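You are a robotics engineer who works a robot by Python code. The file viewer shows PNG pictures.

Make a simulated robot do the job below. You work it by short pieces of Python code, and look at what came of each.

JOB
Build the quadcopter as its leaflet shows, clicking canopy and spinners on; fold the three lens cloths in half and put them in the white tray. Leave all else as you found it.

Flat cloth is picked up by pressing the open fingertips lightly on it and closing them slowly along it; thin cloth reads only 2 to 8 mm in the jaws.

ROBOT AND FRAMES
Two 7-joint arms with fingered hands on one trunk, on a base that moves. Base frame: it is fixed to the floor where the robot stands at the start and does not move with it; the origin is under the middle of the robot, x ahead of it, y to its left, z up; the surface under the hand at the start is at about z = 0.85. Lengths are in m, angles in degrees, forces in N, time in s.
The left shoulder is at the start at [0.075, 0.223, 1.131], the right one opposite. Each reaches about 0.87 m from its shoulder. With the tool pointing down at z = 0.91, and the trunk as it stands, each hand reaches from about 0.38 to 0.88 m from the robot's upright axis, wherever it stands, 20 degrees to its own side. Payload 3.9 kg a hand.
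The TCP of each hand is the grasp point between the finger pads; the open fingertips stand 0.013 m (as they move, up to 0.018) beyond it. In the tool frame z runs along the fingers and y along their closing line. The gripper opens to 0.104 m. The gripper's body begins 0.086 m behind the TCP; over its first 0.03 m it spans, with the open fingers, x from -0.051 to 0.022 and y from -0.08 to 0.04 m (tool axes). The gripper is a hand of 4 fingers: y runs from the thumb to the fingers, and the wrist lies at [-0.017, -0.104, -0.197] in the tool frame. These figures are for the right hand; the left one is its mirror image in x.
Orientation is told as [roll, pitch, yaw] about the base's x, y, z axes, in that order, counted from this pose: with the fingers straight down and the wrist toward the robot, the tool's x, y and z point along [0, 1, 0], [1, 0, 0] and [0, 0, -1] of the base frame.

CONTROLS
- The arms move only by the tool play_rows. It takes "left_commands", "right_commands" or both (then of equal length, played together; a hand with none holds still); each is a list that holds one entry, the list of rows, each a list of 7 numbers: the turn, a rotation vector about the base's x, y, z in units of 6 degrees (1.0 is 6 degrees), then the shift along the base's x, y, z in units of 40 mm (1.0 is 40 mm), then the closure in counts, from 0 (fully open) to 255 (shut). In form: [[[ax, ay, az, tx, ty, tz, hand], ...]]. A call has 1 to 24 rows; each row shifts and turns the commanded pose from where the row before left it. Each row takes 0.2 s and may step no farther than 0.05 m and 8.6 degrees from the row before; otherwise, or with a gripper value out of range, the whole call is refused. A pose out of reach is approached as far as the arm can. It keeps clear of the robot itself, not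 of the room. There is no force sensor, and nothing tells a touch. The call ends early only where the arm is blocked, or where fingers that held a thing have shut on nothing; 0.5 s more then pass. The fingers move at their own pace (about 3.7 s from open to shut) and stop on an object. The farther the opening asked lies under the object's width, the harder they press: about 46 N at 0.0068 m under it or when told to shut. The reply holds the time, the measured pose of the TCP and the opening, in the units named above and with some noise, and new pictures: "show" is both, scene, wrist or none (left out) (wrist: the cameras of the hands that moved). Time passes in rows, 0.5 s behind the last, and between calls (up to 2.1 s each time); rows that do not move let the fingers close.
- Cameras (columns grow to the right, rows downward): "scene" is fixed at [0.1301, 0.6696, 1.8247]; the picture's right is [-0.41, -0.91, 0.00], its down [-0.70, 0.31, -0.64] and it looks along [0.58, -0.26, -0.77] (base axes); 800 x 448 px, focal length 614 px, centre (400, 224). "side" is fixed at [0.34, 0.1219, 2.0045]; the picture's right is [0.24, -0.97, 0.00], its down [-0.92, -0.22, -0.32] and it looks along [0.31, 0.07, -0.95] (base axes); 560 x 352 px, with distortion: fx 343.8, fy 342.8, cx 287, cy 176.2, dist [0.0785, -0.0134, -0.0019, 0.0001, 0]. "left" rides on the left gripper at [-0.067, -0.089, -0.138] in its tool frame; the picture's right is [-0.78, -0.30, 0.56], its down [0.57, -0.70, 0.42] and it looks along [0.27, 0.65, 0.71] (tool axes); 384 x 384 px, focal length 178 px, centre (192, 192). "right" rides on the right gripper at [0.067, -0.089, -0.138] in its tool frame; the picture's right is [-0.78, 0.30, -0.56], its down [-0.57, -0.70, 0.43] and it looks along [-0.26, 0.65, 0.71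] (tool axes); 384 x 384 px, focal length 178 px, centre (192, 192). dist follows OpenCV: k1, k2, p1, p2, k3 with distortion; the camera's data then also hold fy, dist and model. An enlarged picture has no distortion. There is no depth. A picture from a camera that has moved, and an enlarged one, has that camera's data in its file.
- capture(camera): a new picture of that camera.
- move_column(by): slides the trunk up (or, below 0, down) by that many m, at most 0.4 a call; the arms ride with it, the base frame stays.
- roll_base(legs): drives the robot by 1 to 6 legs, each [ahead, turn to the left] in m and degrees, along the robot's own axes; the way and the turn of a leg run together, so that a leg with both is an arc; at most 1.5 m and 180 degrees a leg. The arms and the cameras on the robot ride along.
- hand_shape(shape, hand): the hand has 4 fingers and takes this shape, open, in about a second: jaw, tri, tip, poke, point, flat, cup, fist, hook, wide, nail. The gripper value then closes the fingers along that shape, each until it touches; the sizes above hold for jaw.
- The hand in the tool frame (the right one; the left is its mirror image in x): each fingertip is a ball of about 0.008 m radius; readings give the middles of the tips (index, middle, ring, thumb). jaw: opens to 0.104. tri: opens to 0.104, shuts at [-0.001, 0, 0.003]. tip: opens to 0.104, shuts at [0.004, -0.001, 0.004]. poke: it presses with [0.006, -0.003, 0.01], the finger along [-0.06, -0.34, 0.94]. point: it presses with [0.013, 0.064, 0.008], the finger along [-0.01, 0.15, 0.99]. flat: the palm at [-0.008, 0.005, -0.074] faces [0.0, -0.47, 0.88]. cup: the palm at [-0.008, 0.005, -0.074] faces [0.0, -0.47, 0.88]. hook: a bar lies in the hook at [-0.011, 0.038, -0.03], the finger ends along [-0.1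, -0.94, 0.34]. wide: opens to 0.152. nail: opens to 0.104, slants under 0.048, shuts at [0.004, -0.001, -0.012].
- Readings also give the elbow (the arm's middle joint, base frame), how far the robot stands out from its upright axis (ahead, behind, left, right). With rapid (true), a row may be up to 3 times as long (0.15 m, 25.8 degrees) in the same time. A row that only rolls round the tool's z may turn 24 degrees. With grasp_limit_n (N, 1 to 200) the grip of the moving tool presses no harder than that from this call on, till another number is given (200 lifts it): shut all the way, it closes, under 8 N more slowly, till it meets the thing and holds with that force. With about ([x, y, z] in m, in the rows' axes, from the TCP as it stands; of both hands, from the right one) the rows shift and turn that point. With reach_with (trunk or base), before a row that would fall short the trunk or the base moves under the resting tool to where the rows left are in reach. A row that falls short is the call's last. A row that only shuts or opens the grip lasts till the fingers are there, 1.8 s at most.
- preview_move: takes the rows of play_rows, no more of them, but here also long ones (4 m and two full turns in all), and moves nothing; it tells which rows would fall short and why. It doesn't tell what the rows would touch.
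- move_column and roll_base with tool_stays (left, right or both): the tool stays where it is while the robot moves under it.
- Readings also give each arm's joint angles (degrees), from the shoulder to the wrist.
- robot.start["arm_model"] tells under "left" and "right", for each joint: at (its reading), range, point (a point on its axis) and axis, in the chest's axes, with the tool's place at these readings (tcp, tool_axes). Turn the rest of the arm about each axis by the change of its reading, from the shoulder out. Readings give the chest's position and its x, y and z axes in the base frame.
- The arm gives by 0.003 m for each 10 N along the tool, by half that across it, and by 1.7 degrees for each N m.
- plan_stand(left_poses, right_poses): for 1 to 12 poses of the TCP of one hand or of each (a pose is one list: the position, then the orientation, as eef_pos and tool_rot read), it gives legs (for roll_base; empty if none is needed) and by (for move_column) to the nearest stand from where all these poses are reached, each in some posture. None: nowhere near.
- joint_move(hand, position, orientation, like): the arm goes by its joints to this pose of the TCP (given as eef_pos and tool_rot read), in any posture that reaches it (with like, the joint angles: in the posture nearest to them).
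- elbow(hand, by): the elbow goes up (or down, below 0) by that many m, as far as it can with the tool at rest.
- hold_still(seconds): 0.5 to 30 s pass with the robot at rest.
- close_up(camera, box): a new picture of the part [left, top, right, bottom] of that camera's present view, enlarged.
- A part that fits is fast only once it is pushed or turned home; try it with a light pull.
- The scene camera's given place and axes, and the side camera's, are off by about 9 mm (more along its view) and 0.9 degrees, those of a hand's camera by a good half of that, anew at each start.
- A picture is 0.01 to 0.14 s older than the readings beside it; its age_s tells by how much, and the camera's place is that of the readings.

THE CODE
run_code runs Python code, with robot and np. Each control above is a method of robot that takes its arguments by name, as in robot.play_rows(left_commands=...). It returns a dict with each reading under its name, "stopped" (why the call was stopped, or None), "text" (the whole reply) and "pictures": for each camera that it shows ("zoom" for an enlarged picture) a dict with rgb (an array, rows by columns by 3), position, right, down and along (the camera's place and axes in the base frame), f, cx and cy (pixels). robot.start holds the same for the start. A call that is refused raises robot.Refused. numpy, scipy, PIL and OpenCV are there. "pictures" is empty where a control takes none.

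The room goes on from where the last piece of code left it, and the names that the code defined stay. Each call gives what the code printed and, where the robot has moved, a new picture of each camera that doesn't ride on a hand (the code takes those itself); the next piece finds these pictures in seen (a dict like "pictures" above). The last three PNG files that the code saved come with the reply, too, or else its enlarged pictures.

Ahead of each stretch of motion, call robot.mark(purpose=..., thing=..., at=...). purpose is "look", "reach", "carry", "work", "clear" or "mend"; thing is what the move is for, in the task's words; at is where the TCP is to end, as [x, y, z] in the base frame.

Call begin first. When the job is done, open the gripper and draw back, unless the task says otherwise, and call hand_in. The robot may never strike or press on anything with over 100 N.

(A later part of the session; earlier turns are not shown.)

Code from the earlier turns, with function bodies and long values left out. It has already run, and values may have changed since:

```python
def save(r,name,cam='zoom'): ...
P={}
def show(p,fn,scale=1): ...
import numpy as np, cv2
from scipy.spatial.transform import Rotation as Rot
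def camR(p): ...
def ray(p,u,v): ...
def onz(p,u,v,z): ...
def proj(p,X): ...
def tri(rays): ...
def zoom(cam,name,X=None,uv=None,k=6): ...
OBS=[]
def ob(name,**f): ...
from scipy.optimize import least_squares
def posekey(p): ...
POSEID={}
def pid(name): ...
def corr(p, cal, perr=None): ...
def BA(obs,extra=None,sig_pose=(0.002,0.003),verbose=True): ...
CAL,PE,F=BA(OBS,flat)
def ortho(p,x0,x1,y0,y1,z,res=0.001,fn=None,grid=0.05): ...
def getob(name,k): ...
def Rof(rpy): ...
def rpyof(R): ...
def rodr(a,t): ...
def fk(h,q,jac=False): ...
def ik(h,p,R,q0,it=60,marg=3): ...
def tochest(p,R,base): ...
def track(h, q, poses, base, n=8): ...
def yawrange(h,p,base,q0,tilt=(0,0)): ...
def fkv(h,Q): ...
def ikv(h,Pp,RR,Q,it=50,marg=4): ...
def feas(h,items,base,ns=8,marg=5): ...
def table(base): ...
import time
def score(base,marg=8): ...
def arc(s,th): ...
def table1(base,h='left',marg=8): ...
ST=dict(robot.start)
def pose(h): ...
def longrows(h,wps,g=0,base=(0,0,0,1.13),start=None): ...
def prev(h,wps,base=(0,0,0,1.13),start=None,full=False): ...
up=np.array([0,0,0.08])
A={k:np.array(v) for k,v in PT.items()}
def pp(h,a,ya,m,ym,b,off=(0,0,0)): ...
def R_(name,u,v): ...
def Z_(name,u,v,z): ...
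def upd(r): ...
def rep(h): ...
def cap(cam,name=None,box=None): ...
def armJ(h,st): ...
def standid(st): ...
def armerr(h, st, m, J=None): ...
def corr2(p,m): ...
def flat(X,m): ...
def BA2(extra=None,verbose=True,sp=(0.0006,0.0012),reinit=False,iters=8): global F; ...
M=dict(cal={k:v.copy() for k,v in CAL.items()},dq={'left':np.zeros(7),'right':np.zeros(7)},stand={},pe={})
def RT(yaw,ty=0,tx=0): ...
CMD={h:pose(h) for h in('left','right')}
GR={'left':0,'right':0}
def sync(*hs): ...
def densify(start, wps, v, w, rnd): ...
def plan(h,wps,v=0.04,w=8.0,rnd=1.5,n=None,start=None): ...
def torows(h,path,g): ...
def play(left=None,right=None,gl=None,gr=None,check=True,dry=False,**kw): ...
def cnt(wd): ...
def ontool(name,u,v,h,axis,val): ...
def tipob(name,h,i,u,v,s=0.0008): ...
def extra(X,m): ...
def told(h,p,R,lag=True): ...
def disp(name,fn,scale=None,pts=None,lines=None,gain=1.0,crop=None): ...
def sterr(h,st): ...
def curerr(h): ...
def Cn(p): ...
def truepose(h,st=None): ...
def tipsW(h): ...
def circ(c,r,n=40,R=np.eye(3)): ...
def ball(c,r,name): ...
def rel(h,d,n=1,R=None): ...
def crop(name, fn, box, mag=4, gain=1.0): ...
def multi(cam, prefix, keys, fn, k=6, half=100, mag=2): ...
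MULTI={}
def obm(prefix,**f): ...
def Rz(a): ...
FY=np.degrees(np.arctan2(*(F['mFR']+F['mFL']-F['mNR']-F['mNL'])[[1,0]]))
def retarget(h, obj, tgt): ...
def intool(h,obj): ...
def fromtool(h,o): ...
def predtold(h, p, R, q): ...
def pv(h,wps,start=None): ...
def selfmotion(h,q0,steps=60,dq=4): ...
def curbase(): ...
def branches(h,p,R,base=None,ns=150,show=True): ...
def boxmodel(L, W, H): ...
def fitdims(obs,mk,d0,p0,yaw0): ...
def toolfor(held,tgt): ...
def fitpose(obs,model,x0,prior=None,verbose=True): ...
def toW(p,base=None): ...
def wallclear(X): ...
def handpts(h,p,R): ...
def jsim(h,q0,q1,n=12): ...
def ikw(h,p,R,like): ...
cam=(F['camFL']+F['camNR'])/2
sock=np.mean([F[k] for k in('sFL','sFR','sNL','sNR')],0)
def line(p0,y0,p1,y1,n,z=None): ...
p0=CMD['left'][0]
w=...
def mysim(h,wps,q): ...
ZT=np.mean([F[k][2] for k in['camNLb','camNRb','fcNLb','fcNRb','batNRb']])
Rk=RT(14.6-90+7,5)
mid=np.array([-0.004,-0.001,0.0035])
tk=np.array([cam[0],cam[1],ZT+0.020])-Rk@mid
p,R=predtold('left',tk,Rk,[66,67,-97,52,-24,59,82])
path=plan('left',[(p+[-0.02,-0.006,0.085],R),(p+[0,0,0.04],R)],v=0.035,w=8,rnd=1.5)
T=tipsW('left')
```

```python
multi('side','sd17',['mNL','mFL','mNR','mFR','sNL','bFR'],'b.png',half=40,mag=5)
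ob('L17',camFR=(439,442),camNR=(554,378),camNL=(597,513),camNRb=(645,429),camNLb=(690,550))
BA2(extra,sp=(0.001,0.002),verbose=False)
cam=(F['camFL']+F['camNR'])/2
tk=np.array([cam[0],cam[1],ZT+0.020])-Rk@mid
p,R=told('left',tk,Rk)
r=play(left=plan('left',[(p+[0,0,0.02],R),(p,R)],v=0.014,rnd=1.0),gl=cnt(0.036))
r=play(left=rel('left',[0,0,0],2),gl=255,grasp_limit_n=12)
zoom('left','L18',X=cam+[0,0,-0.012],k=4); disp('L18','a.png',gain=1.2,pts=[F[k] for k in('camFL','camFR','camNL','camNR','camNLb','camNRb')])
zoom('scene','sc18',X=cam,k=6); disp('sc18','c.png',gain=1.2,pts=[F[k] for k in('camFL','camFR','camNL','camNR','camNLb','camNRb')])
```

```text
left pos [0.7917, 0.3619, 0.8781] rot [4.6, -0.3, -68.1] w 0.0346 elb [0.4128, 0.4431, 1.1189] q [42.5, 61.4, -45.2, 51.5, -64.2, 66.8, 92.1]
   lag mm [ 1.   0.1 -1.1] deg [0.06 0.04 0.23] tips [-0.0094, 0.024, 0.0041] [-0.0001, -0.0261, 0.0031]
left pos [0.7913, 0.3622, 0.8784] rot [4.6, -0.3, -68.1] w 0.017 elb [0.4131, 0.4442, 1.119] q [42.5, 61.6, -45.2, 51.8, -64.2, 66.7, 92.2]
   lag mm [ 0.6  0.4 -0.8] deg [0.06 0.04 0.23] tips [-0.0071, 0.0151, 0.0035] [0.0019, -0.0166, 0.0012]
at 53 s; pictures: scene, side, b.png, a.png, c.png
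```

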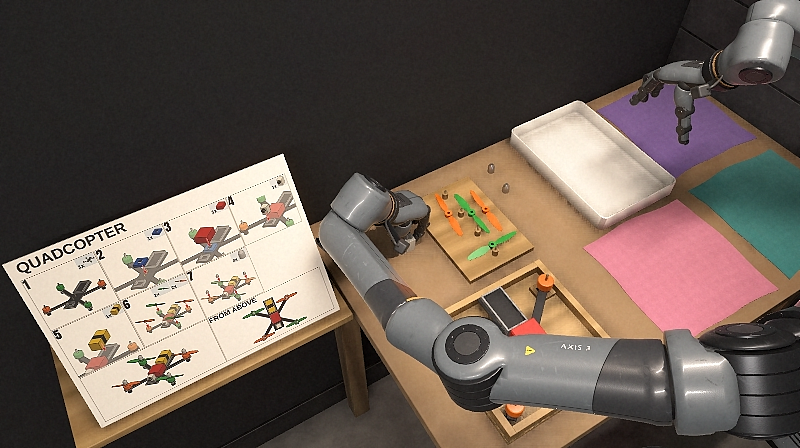

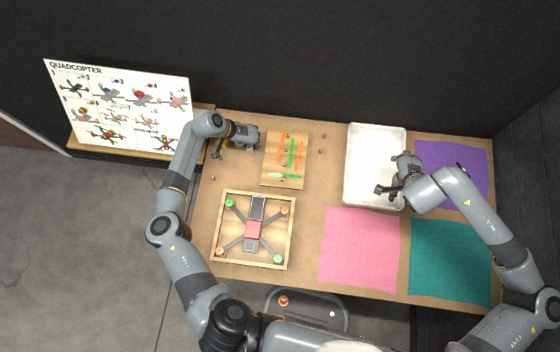

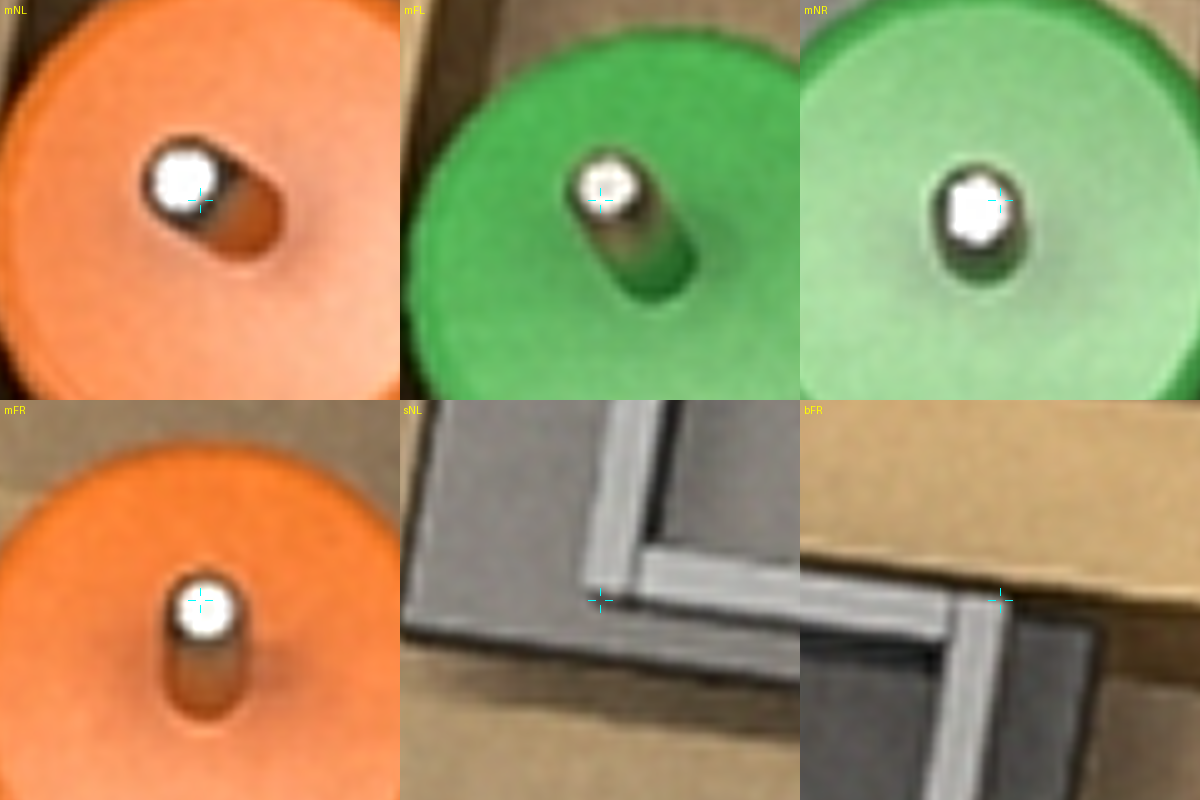

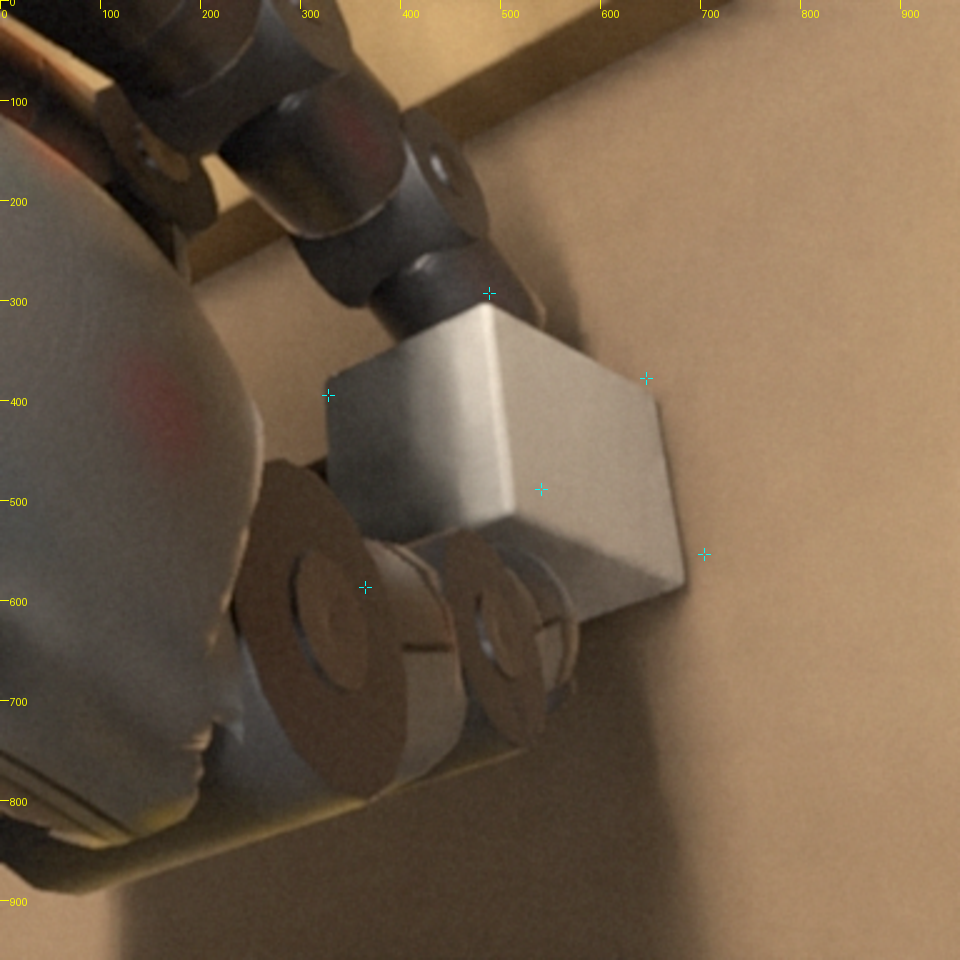

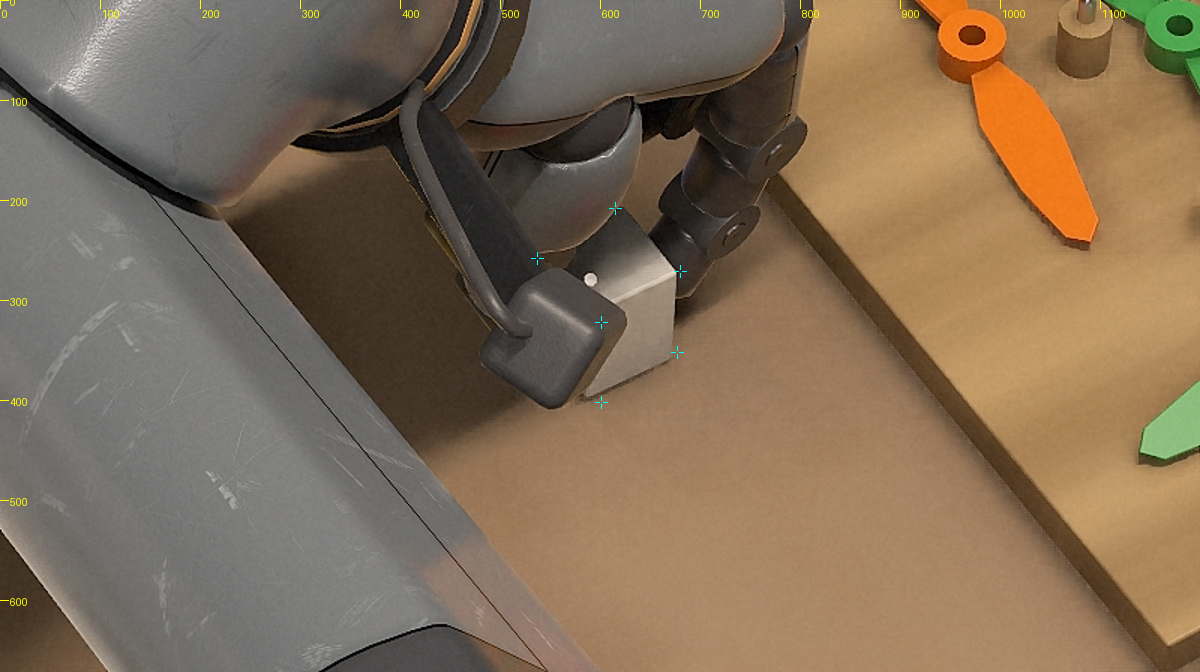

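```python
FK=['mFL','mFR','mNL','mNR','pinB','pinF','sFL','sFR','sNR','sNL','bNL','bNR','bFR','bFL','pNL','pNR']
ctr=(F['pinB']+F['pinF'])/2; FC0=np.array([ctr[0],ctr[1],0]); FM={k:Rz(-FY)@(F[k]-FC0) for k in FK}
for k in FK: print(k,FM[k])
G={}
def setframe(p,yaw):
    global FP,FYAW
    FP=np.array([p[0],p[1],0]); FYAW=yaw
    for k in FM: G[k]=FP+Rz(yaw)@FM[k]
    print('frame',FP,round(FYAW,2))
setframe(FC0,FY)
def mobs(prefix,**f):
    info,W,nc,mag=MULTI[prefix]; out=[]
    for k,(x,y) in f.items():
        n,l,t,i=info[k]; out.append((n,k,l+(x-(i%nc)*W)/mag,t+(y-(i//nc)*W)/mag))
    return out
def fitframe(obs):
    p,R=fitpose(obs,FM,(FP,Rz(FYAW)),prior=[.003,.003,1e-5,1e-5,1e-5,.05]); setframe(p,np.degrees(np.arctan2(R[1,0],R[0,0])))
fitframe(mobs('sd17',mNL=(185,181),mFL=(608,187),mNR=(977,210),mFR=(204,610)))
def resect(obs,pts=None,sig=(0.0012,0.002)):
    pts=pts or G; names={o[0] for o in obs}; k=pid(obs[0][0])
    for n in names: assert pid(n)==k
    def res(x):
        M['pe'][k]=x; qs={n:corr2(P[n],M) for n in names}
        return np.r_[np.concatenate([(proj(qs[n],pts[f])-np.array([u,v])/P[n]['scale'])/0.7 for n,f,u,v in obs]),x/np.repeat(sig,3)]
    s=least_squares(res,np.zeros(6),x_scale=1e-3); res(s.x); print('resect',(s.x[:3]*1000).round(2),np.degrees(s.x[3:]).round(2),'rms px %.2f'%np.sqrt(((s.fun[:-6]*.7)**2).mean()))
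def cubemodel(L,W,H):
    m={}
    for k,(sx,sy) in dict(FL=(1,1),NL=(-1,1),FR=(1,-1),NR=(-1,-1)).items():
        m[k]=[sx*(L/2-0.0002),sy*(W/2-0.0002),H-0.0002]; m[k+'b']=[sx*(L/2-0.0002),sy*(W/2-0.0002),0.0002]
    return m
oc=[(o[0],o[1][3:],o[2]*P[o[0]]['scale'],o[3]*P[o[0]]['scale']) for o in OBS if o[1].startswith('cam')]
x=fitdims(oc,cubemodel,[.022,.022,.029],[.791,.358,.851],14.6); CAMM=cubemodel(*x[4:])
pb,Rb=fitpose([('L18','NR',486,302),('L18','FR',324,379),('L18','NL',512,514),('L18','NRb',656,396),('L18','NLb',685,583),('sc18','NR',676,275),('sc18','NRb',672,359),('sc18','NLb',586,398)],CAMM,(x[:3],Rz(5)))
held=intool('left',(pb,Rb))
sock=np.mean([G[k] for k in('sFL','sFR','sNL','sNR')],0); print(sock)
pt,Rt=toolfor(held,([sock[0],sock[1],sock[2]+0.010],Rz(FYAW+180)))
p,R=predtold('left',pt,Rt,[109,70,-131,130,-89,84,-8]); print(pt,p,rpyof(R))
p0,Rr=CMD['left']
path=plan('left',[(p0+[0,0,0.05],Rr),(p0+[-0.05,-0.015,0.085],RT(-90,5)),([0.62,0.305,0.975],RT(-170,5)),(p+[0.025,0.008,0.045],RT(-232,5)),(p+[0,0,0.02],R),(p,R)],v=0.03,w=8.5,rnd=1.2)
print(len(path),play(left=path,dry=True),pv('left',path[1::2]+[path[-1],(p-[0,0,0.02],R)]))
```

```text
mFL [0.0782 0.0919 0.9173]
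mFR [ 0.0778 -0.092   0.9173]
mNL [-0.0779  0.0921  0.9174]
mNR [-0.0781 -0.092   0.9173]
pinB [ 0.012  -0.      0.8967]
pinF [-0.012   0.      0.8965]
sFL [-0.0372  0.0147  0.8889]
sFR [-0.0372 -0.0149  0.8892]
sNR [-0.067  -0.0147  0.8893]
sNL [-0.067   0.0147  0.8889]
bNL [0.034  0.0208 0.8888]
bNR [ 0.0339 -0.0211  0.8891]
bFR [ 0.1141 -0.0214  0.8886]
bFL [0.1144 0.0208 0.8887]
pNL [-0.0695  0.0256  0.8804]
pNR [-0.0696 -0.0255  0.8799]
frame [0.5048 0.2653 0.    ] 6.62
pos [ 0.5048  0.2657 -0.    ] rpy [-0.    0.    6.16] sd mm [0.18 0.19 0.01] deg [0.   0.   0.09] res mm [-0.04 -0.   -0.03 -0.08  0.11 -0.01 -0.05  0.09]
frame [0.5048 0.2657 0.    ] 6.16
pos [0.7914 0.3583 0.8507] yaw 14.57675911045738 dims [0.0221 0.0218 0.0291] rms 0.5049852148209476
pos [0.791  0.3601 0.8529] rpy [2.19 0.95 6.61] sd mm [0.45 0.28 0.66] deg [0.3  0.34 0.36] res mm [ 0.33  0.13  0.11  0.07 -0.1  -0.17 -0.06 -0.5   0.1   0.12 -0.21 -0.27 -0.34 -0.09 -0.15 -0.07]
[0.453  0.26   0.8891]
[0.45   0.2599 0.9208] [0.4429 0.259  0.9222] [  6.2556  -2.3578 112.0391]
25 (25, 'every row is in reach\nleft fingertips at the last pose, as now bent (base frame): [[0.446, 0.275, 0.929], [0.441, 0.253, 0.986], [0.426, 0.242, 0.997], [0.449, 0.243, 0.93]]') every row is in reach
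at 53 s; pictures: scene, side
```

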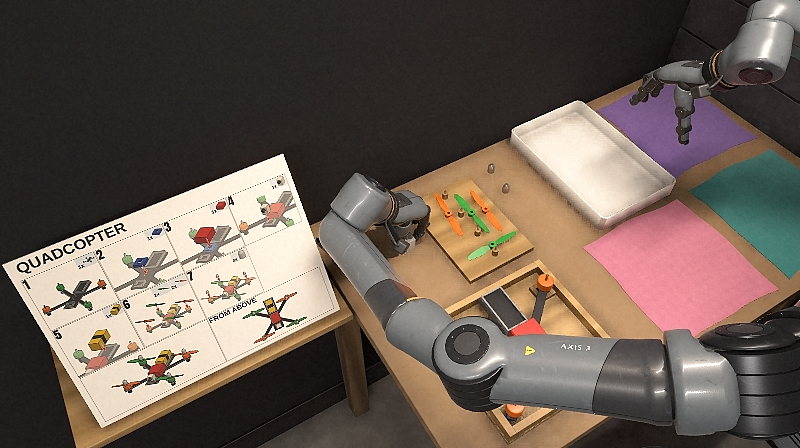

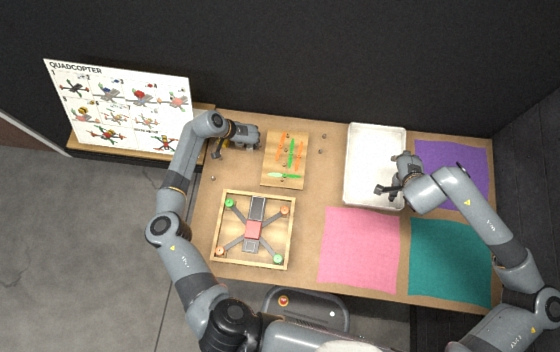

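```python
robot.mark(purpose='carry',thing='camera of the quadcopter',at=[0.445,0.259,0.904])
path=path[:-2]+[path[-1]]
r=play(left=path)
pe_,Re_=fromtool('left',held); print(pe_,Rot.from_matrix(Re_).as_euler('xyz',degrees=True))
pts=[pe_+Re_@np.array(v) for v in CAMM.values()]
zoom('left','L19',X=pe_+[0.004,0,0.0],k=3.6); disp('L19','a.png',gain=1.3,pts=pts+[G[k] for k in('sFL','sFR','sNL','sNR','pNL','pNR')])
zoom('scene','sc19',X=pe_,k=6); disp('sc19','b.png',gain=1.3,pts=pts+[G[k] for k in('sFL','sFR','sNL','sNR','pNL','pNR')])
zoom('side','sd19',X=pe_,k=6); disp('sd19','c.png',pts=pts)
```

```text
left pos [0.4434, 0.2589, 0.9211] rot [6.5, -2.4, 112.0] w 0.0165 elb [0.4048, 0.4659, 1.2321] q [69.0, 79.4, -86.0, 132.0, -94.9, 109.0, -1.3]
   lag mm [ 0.5 -0.1 -1.1] deg [-0.05  0.24 -0.03] tips [-0.0071, 0.0151, 0.0035] [0.0, -0.017, 0.0036]
[0.4515 0.2566 0.8968] [   0.4518   -0.4348 -173.6447]
at 58 s; pictures: scene, side, a.png, b.png, c.png
```

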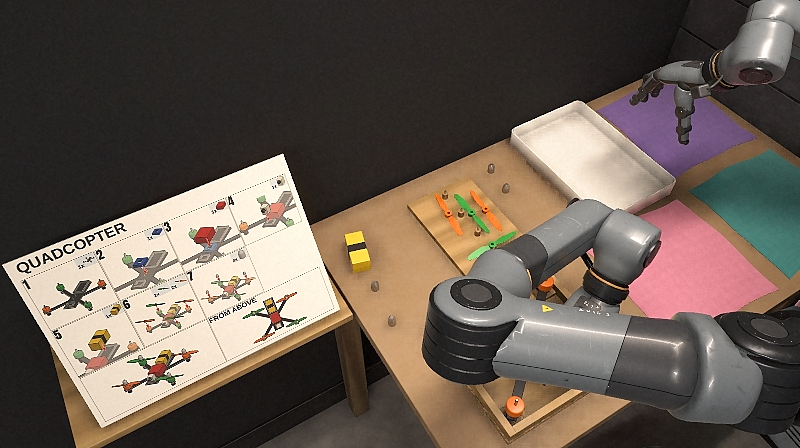

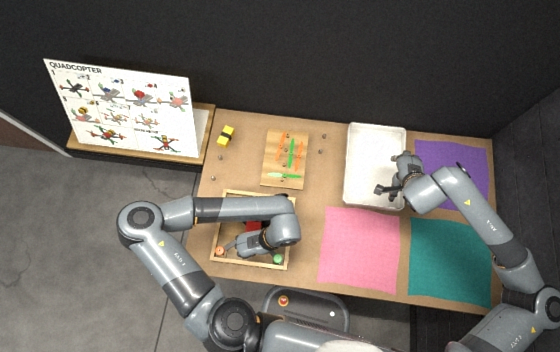

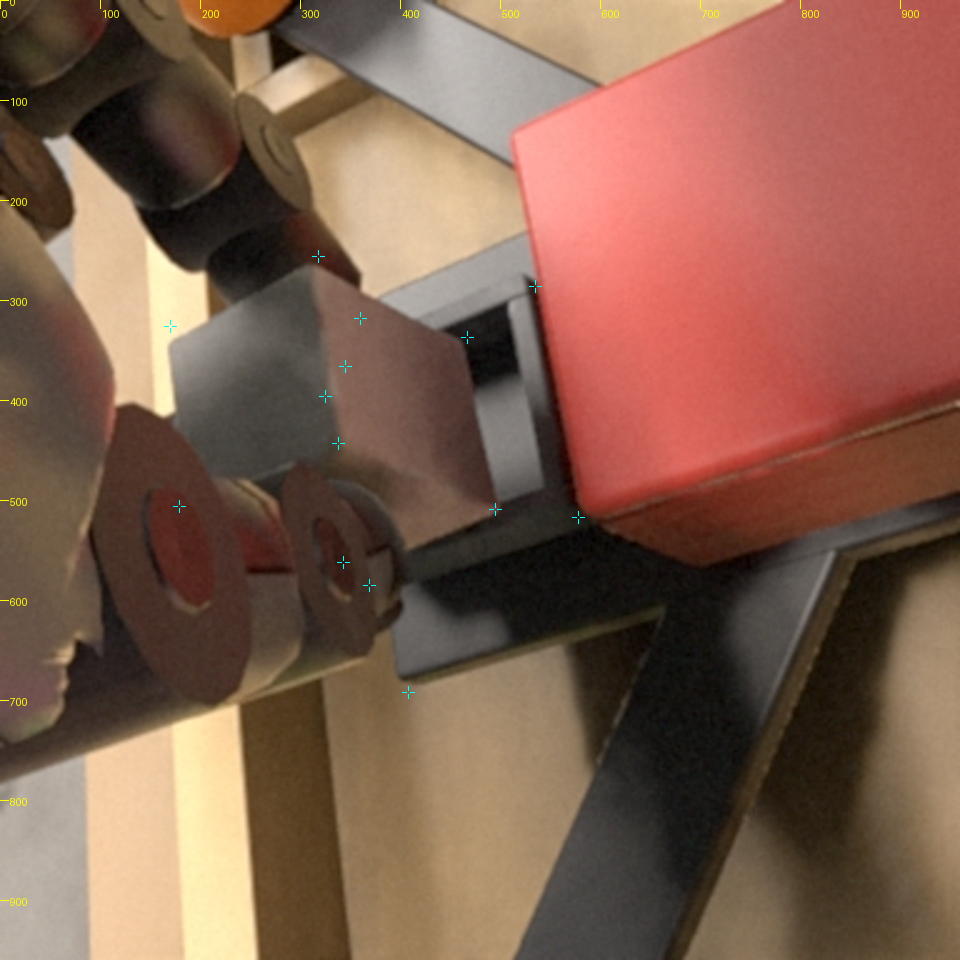

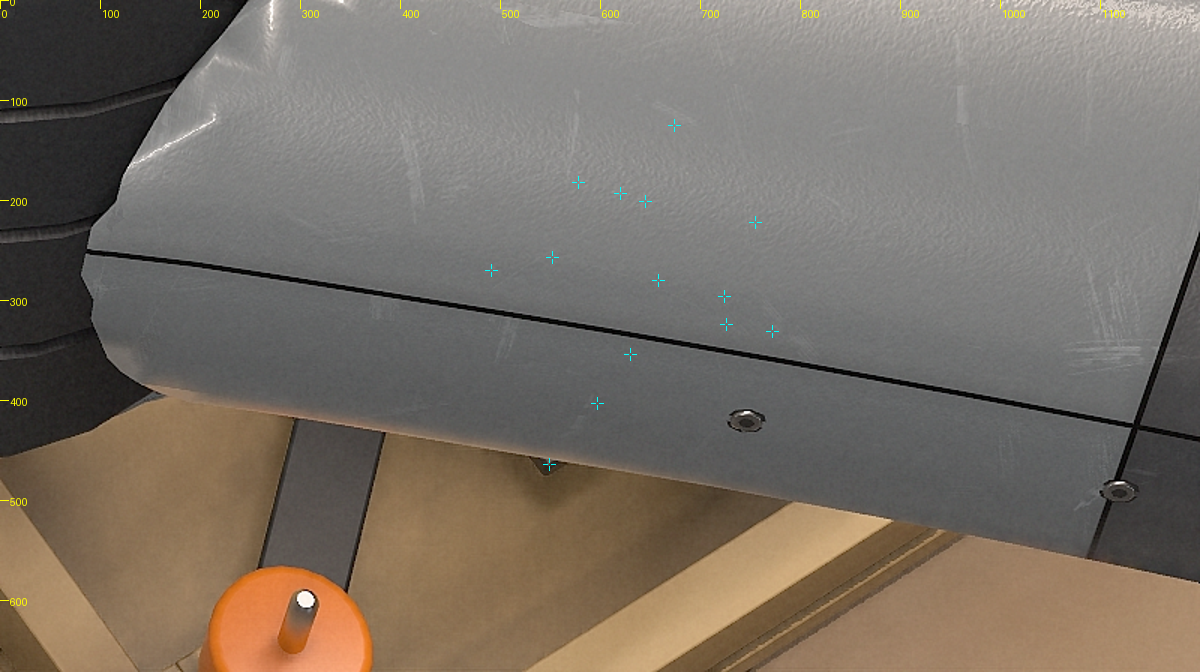

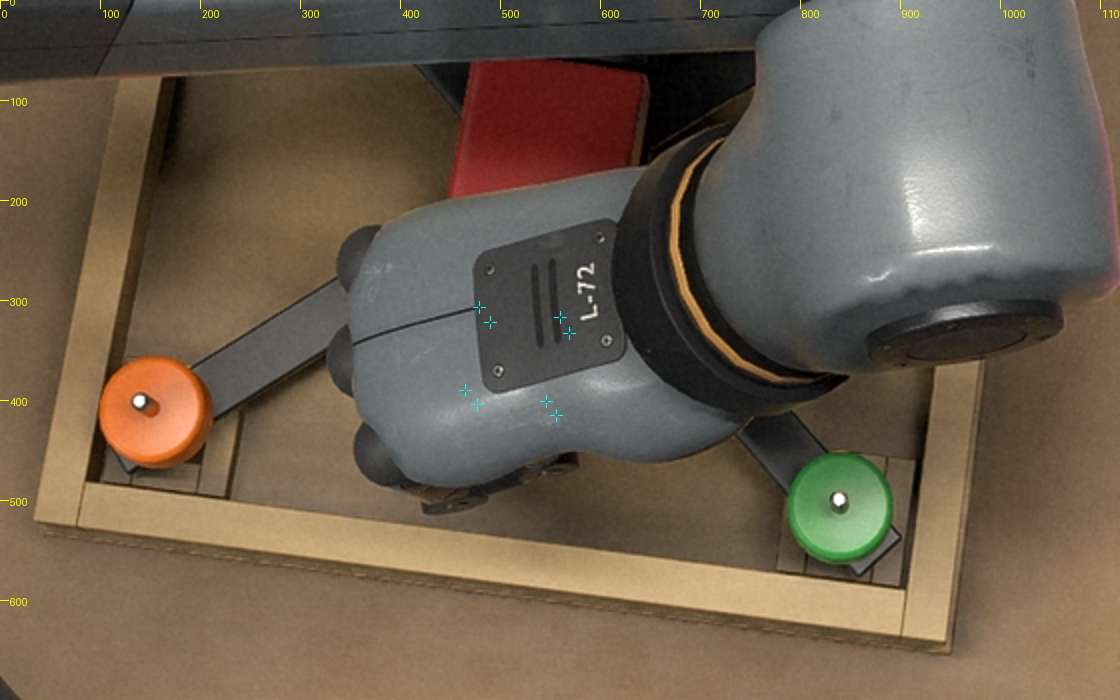

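```python
F.update({k+'2':v for k,v in G.items()})
multi('left','L19m',['mNL2','mFL2','mFR2','pNR2','bNL2','bNR2','bFL2','bFR2','sFL2'],'a.png',half=90,mag=2)
zoom('left','L19c',X=pe_+[0.006,0,0.008],k=6); disp('L19c','b.png',gain=2.2)
cap('left','L19w'); disp('L19w','c.png',gain=1.3)
```

```text
at 58 s; pictures: a.png, b.png, c.png
```

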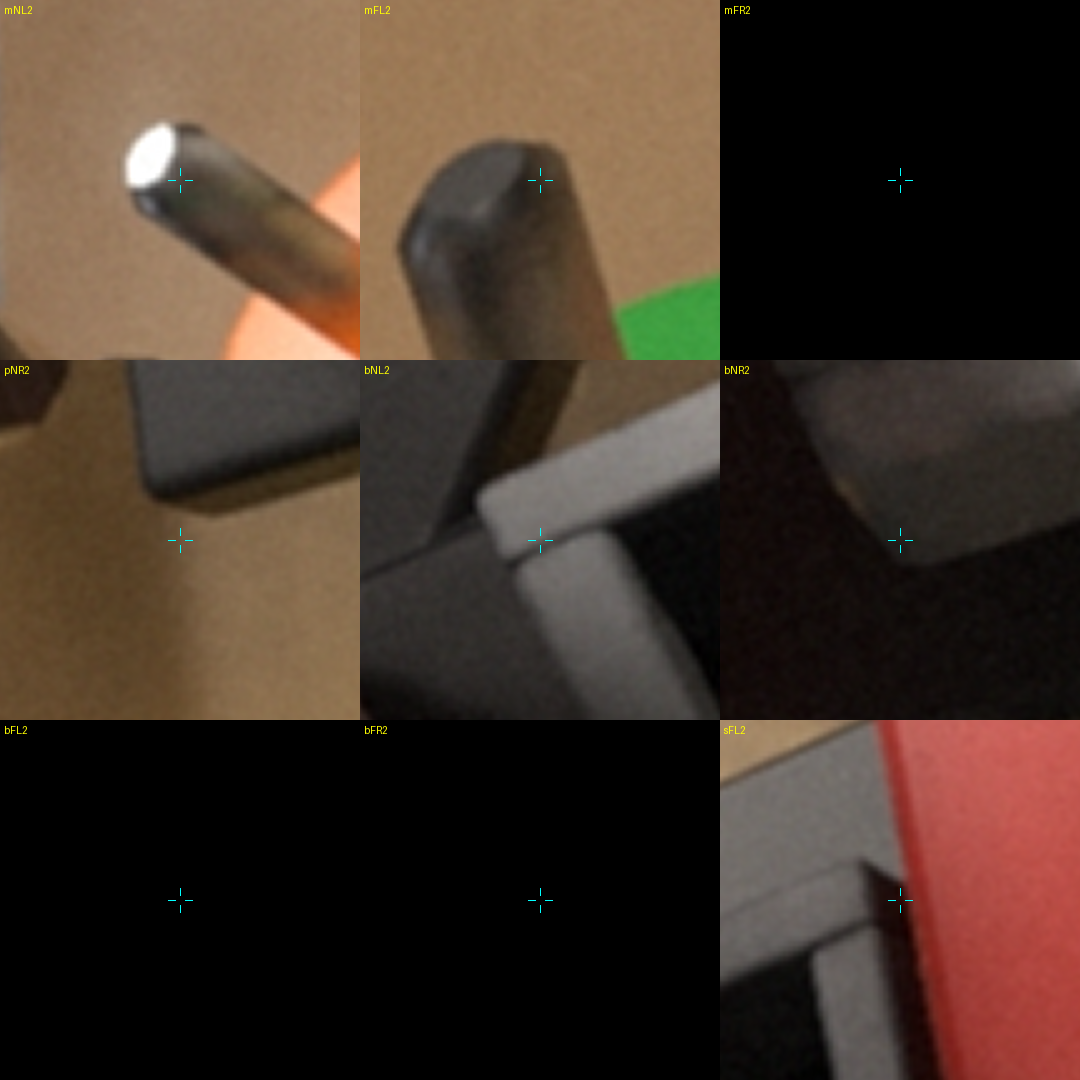

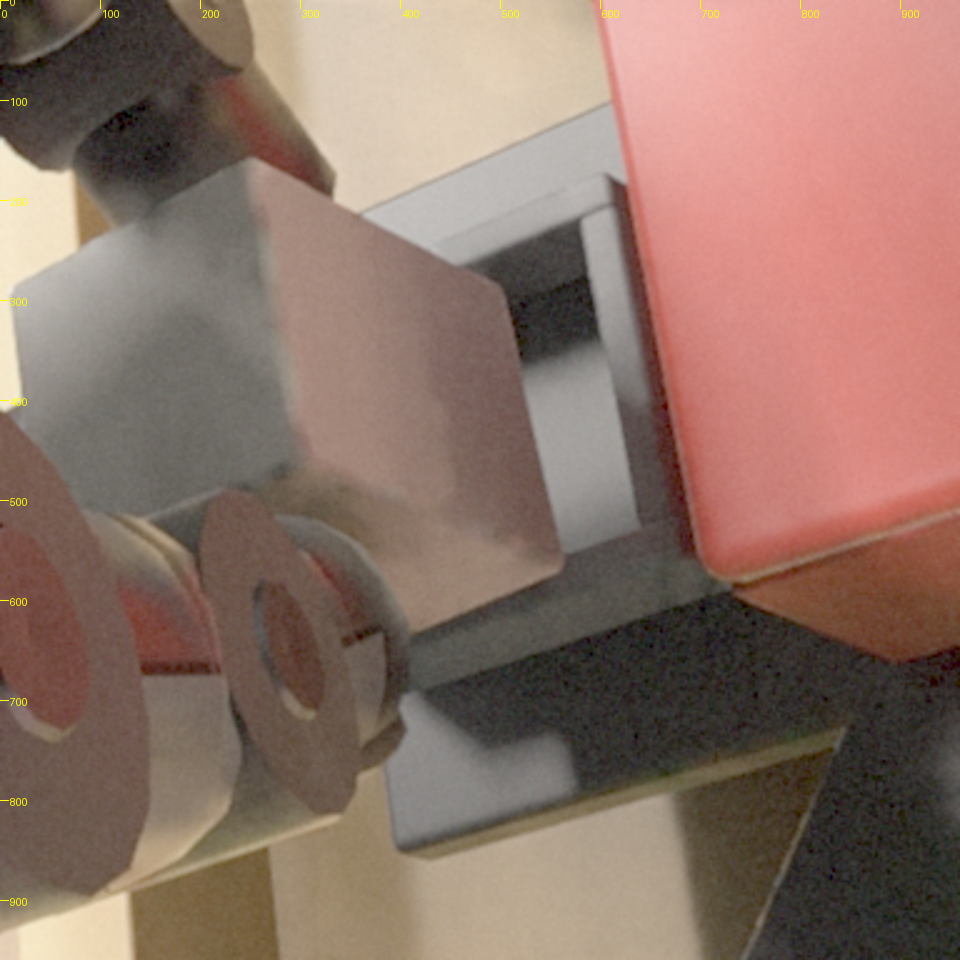

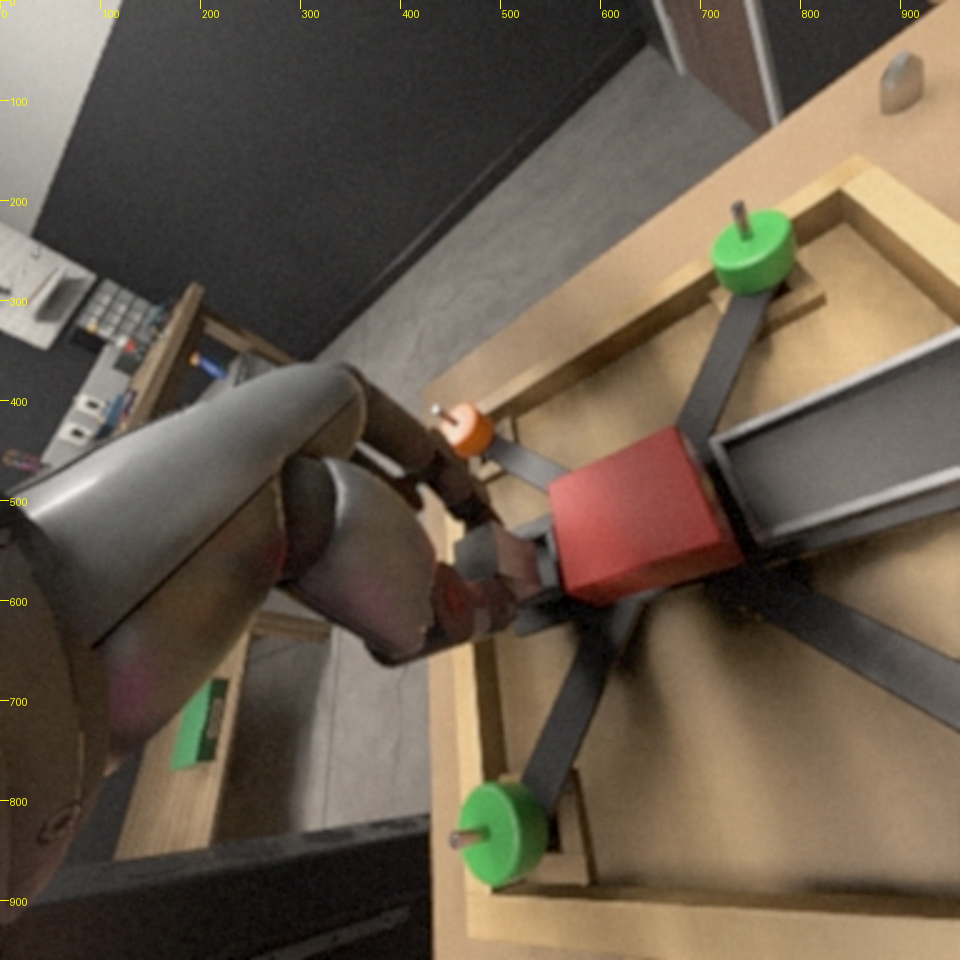

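```python
import inspect
KNOWN={}
def BA3(verbose=True,sp=(0.001,0.002),iters=4):
    global F
    obs=OBS; cams=['scene','side','left','right']; cnt_={}
    for o in obs: cnt_.setdefault(o[1],set()).add((P[o[0]]['cam'],pid(o[0])))
    feats=[k for k in cnt_ if len(cnt_[k])>1 or k in KNOWN]; obs=[o for o in obs if o[1] in feats]
    pids=sorted({pid(o[0]) for o in obs}-{None}); names=sorted({o[0] for o in obs})
    sids=sorted({standid(P[n]['st']) for n in names if pid(n) is not None}-{0})
    X0=np.array([F[k] if k in F else tri([ray(corr2(P[o[0]],M),o[2],o[3]) for o in obs if o[1]==k])[0] for k in feats]); fi={k:i for i,k in enumerate(feats)}
    grp={n:(np.array([fi[o[1]] for o in obs if o[0]==n]),np.array([o[2:] for o in obs if o[0]==n])) for n in names}
    a=38; b=a+3*len(sids); n0=b+6*len(pids); kn=[k for k in feats if k in KNOWN]
    def un(x): return dict(cal={c:x[6*i:6*i+6] for i,c in enumerate(cams)},dq={'left':x[24:31],'right':x[31:38]},stand={k:x[a+3*i:a+3*i+3] for i,k in enumerate(sids)},pe={k:x[b+6*i:b+6*i+6] for i,k in enumerate(pids)}),x[n0:].reshape(-1,3)
    sig=np.r_[np.tile([.006,.006,.012,.01,.01,.01],2),np.tile([.004,.004,.005,.006,.006,.006],2),[0.006]*14,np.tile([.0015,.0015,.002],len(sids)),np.tile([sp[0]]*3+[sp[1]]*3,len(pids))]
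    x=np.r_[np.concatenate([M['cal'].get(c,np.zeros(6)) for c in cams]),M['dq']['left'],M['dq']['right'],np.concatenate([M['stand'].get(k,np.zeros(3)) for k in sids]+[np.zeros(0)]),np.concatenate([M['pe'].get(k,np.zeros(6)) for k in pids]),X0.ravel()]
    nimg=2*len(obs)
    def rimg(m,X,n): return (proj(corr2(P[n],m),X[grp[n][0]])-grp[n][1])
    def res(x,qs=None,only=None):
        m,X=un(x)
        if qs is None: qs={n:corr2(P[n],m) for n in names}
        elif only is not None: qs=dict(qs,**{n:corr2(P[n],m) for n in only})
        return np.concatenate([(proj(qs[n],X[grp[n][0]])-grp[n][1]).ravel()/0.7 for n in names]+[x[:n0]/sig,np.array(extra(dict(zip(feats,X)),m))]+[(X[fi[k]]-KNOWN[k][0])/KNOWN[k][1] for k in kn]+[(X[fi[k]]-v)/0.0002 for k,v in GAUGE.items()])
    for it in range(iters):
        r0=res(x); Jm=np.empty((len(r0),len(x))); m,X=un(x); qs={n:corr2(P[n],m) for n in names}
        for i in range(len(x)):
            xx=x.copy(); xx[i]+=1e-6
            Jm[:,i]=((res(xx) if i<b else res(xx,qs,[n for n in names if pid(n)==pids[(i-b)//6]] if i<n0 else None))-r0)/1e-6
        w=np.ones(len(r0))
        if it>0: w[:nimg]=1/np.sqrt(1+(r0[:nimg]/2.5)**2)
        dx=np.linalg.lstsq(Jm*w[:,None],-r0*w,rcond=None)[0]; x=x+dx
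        if it>0 and np.abs(dx).max()<3e-5: break
    m,X=un(x); M.update(m); F=dict(F,**dict(zip(feats,X)))
    if verbose:
        print('; '.join('%s %.2f%s'%(n,np.sqrt((np.linalg.norm(rimg(m,X,n),axis=1)**2).mean()),[(feats[i],round(float(e),1)) for i,e in zip(grp[n][0],np.linalg.norm(rimg(m,X,n),axis=1)) if e>2][:4] or '') for n in names if np.linalg.norm(rimg(m,X,n),axis=1).max()>1.5))
        for c in cams[2:]: print(c,(m['cal'][c][:3]*1000).round(1),np.degrees(m['cal'][c][3:]).round(2),'dq',np.degrees(m['dq'][c]).round(2))
        print(' | '.join('%d%s %s'%(k,POSEID[k][0][0],(m['pe'][k][:3]*1000).round(1)) for k in pids))
GAUGE={k:F[k].copy() for k in('mFL','mNL','mFR','mNR','o1','sp3','sp1')}
def epoch(e):
    for k,v in G.items(): F[k+e]=v.copy(); KNOWN[k+e]=(v.copy(),0.00015)
epoch('2')
obm('L19m',mNL2=(150,156),mFL2=(481,179),pNR2=(148,494),bNL2=(476,490),sFL2=(861,859))
multi('left','L19n',['mNR2','sp2'],'a.png',half=90,mag=2)
```

```text
at 58 s; pictures: a.png
```

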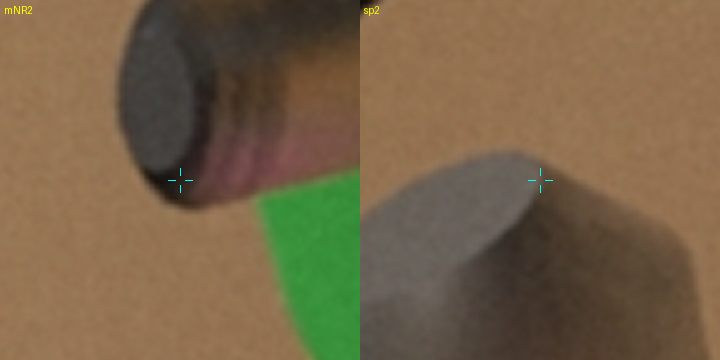

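```python
obm('L19n',mNR2=(157,100))
t=time.time(); BA3(); print(time.time()-t)
pe_,Re_=fromtool('left',held); print('by grip',pe_,Rot.from_matrix(Re_).as_euler('xyz',degrees=True))
oo=[('L19c','NR',251,156),('L19c','FR',11,289),('L19c','NRb',501,287),('L19c','NLb',565,569),('L19c',('NLb','FLb'),415,632),('L19c',('FR','FL'),22,400),('L19c',('NR','NL'),292,400),('L19c',('NL','FL'),160,512)]
fitpose(oo,CAMM,(pe_,Re_)); pb,Rb=fitpose(oo,CAMM,(pe_,Re_),prior=[.0008,.0008,.0008,.1,.1,.1])
print(sock,FYAW-180)
disp('L19c','b.png',gain=2.2,pts=[pb+Rb@np.array(v) for v in CAMM.values()]+[G[k] for k in('sFL','sFR','pNR')])
```

```text
L1a 0.59; LF 0.76
left [-1.5  1.3 -4.2] [ 0.06 -0.05 -0.12] dq [ 0.43 -0.8  -0.34 -0.46 -0.86 -0.69 -0.09]
right [4.6 2.4 5.1] [-0.02 -0.07  0.09] dq [-0.09  0.3  -0.03 -0.14 -0.12  0.07 -0.1 ]
0l [0.1 0.2 0.4] | 1r [-0.4 -0.5 -0.4] | 2l [ 0.2  0.1 -0. ] | 3r [0.5 0.1 0.3] | 4l [ 0.2 -0.6  0.4] | 5l [-0.4 -0.1  0. ] | 6l [-0.1 -0.2 -0.2] | 7l [-0.1 -0.1 -0. ] | 8l [ 0.1  0.3 -0.4] | 9l [0.2 0.6 0.2] | 10l [-0.   0.1 -0. ] | 11l [-0.1 -0.   0. ] | 12l [-0.  -0.3 -0.2] | 13l [-0.1  0.4 -0.2] | 14l [ 0.1 -0.8  0. ]
2.104712963104248
by grip [0.4522 0.2548 0.8963] [   0.6324   -0.2044 -173.8548]
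pos [0.4514 0.2543 0.8947] rpy [   1.96    0.46 -169.57] sd mm [0.28 0.18 0.38] deg [0.25 0.26 0.32] res mm [-0.02 -0.25  0.04 -0.05  0.08  0.26 -0.13 -0.2   0.   -0.01 -0.08  0.26]
pos [0.4516 0.2542 0.895 ] rpy [   1.89    0.44 -169.63] sd mm [0.24 0.15 0.33] deg [0.25 0.26 0.31] res mm [-0.01 -0.29 -0.   -0.08  0.1   0.22 -0.1  -0.18  0.02 -0.05 -0.08  0.28]
[0.453  0.26   0.8891] -173.83683352612977
at 58 s; pictures: b.png
```

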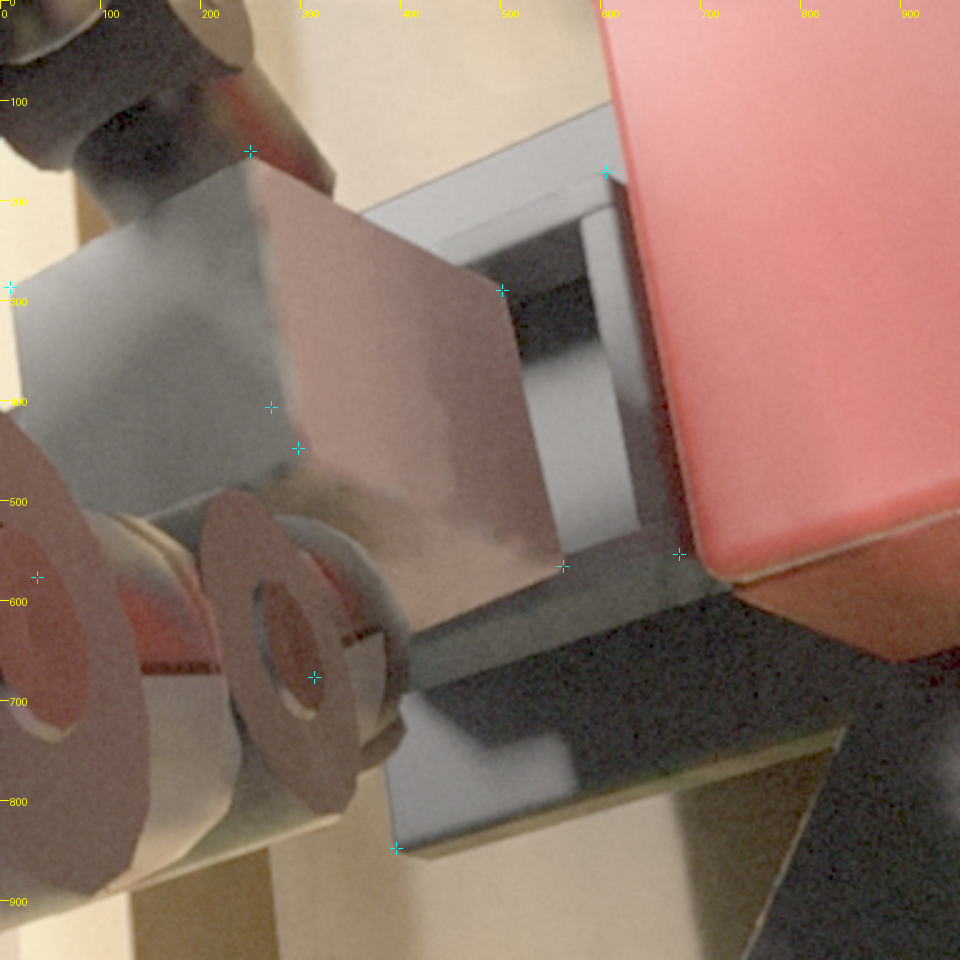

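```python
T=tipsW('left'); print('tips in cube frame',(T[[0,3]]-pb)@Rb)
held=intool('left',(pb,Rb))
p,R=retarget('left',(pb,Rb),(np.array([sock[0],sock[1],0.8915]),Rz(FYAW+180)))
r=play(left=plan('left',[(p+[0,0,0.002],R),(p,R)],v=0.004,w=2,rnd=0.5))
pe_,Re_=fromtool('left',held); print('by grip',pe_,Rot.from_matrix(Re_).as_euler('xyz',degrees=True))
rimin=[FP+Rz(FYAW)@np.array([-0.0521+a*0.0118,b*0.0118,0.889]) for a,b in[(1,1),(1,-1),(-1,-1),(-1,1),(1,1)]]
zoom('left','L20c',X=pe_+[0.006,0,0.008],k=6); disp('L20c','b.png',gain=2.2,pts=[pe_+Re_@np.array(v) for v in CAMM.values()]+[G[k] for k in('sFL','sFR','pNR')],lines=[rimin])
```

```text
tips in cube frame [[-0.0016 -0.0167  0.0198]
 [-0.0008  0.0161  0.0184]]
left pos [0.4455, 0.2643, 0.9177] rot [6.5, -4.2, 107.7] w 0.0165 elb [0.4142, 0.4589, 1.243] q [74.8, 78.1, -92.9, 132.0, -96.4, 108.1, -3.6]
   lag mm [ 0.8 -0.  -1.1] deg [-0.15  0.16 -0.13] tips [-0.0071, 0.0151, 0.0035] [0.0, -0.017, 0.0036]
by grip [0.4536 0.2606 0.8917] [   0.0021    0.1232 -173.991 ]
at 59 s; pictures: scene, side, b.png
```

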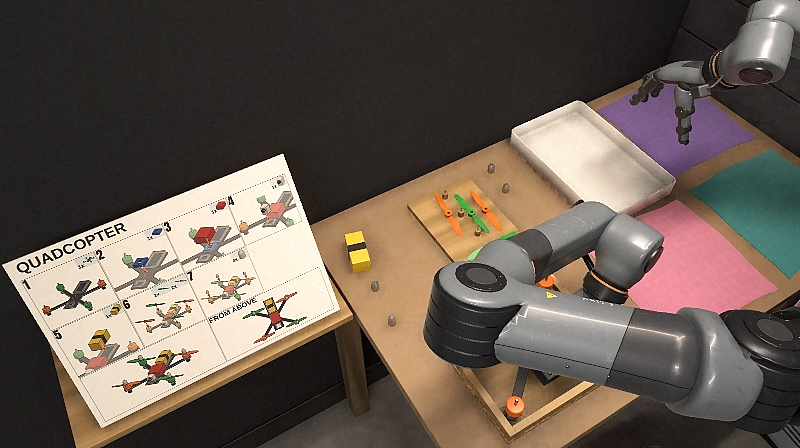

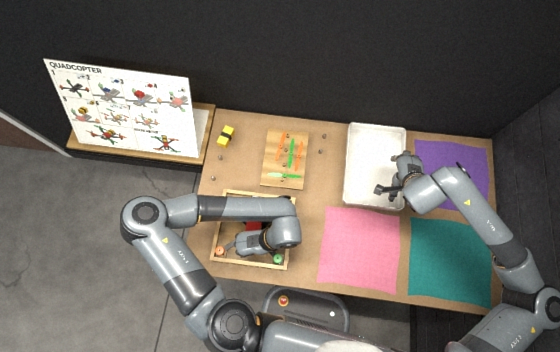

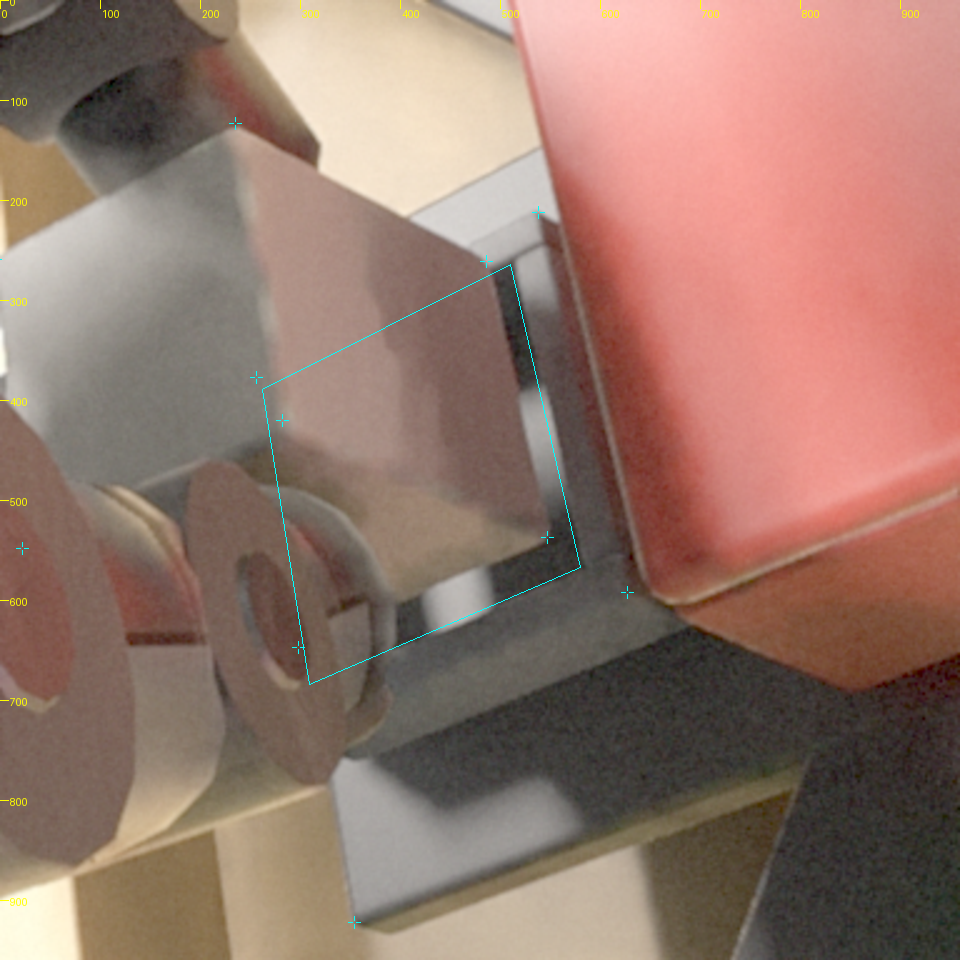

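```python
p,R=CMD['left']; p=p+[-0.0006,-0.0005,0]
r=play(left=[(p+[0,0,-z],R) for z in(0.001,0.003,0.006,0.009,0.012)])
pe_,Re_=fromtool('left',held); print('by grip',pe_,Rot.from_matrix(Re_).as_euler('xyz',degrees=True))
zoom('left','L21c',X=pe_+[0.006,0,0.012],k=6); disp('L21c','b.png',gain=2.2,pts=[pe_+Re_@np.array(v) for v in CAMM.values()]+[G[k] for k in('sFL','sFR','pNR')],lines=[rimin])
```

```text
left pos [0.4453, 0.2639, 0.9068] rot [6.4, -4.2, 107.8] w 0.0167 elb [0.4179, 0.457, 1.236] q [73.6, 76.9, -93.5, 131.0, -97.7, 107.2, -3.1]
   lag mm [1.2 0.1 0. ] deg [-0.12  0.06 -0.03] tips [-0.0075, 0.015, 0.004] [0.0, -0.017, 0.0036]
by grip [0.4534 0.2602 0.8807] [  -0.0078    0.2162 -173.9102]
at 61 s; pictures: scene, side, b.png
```

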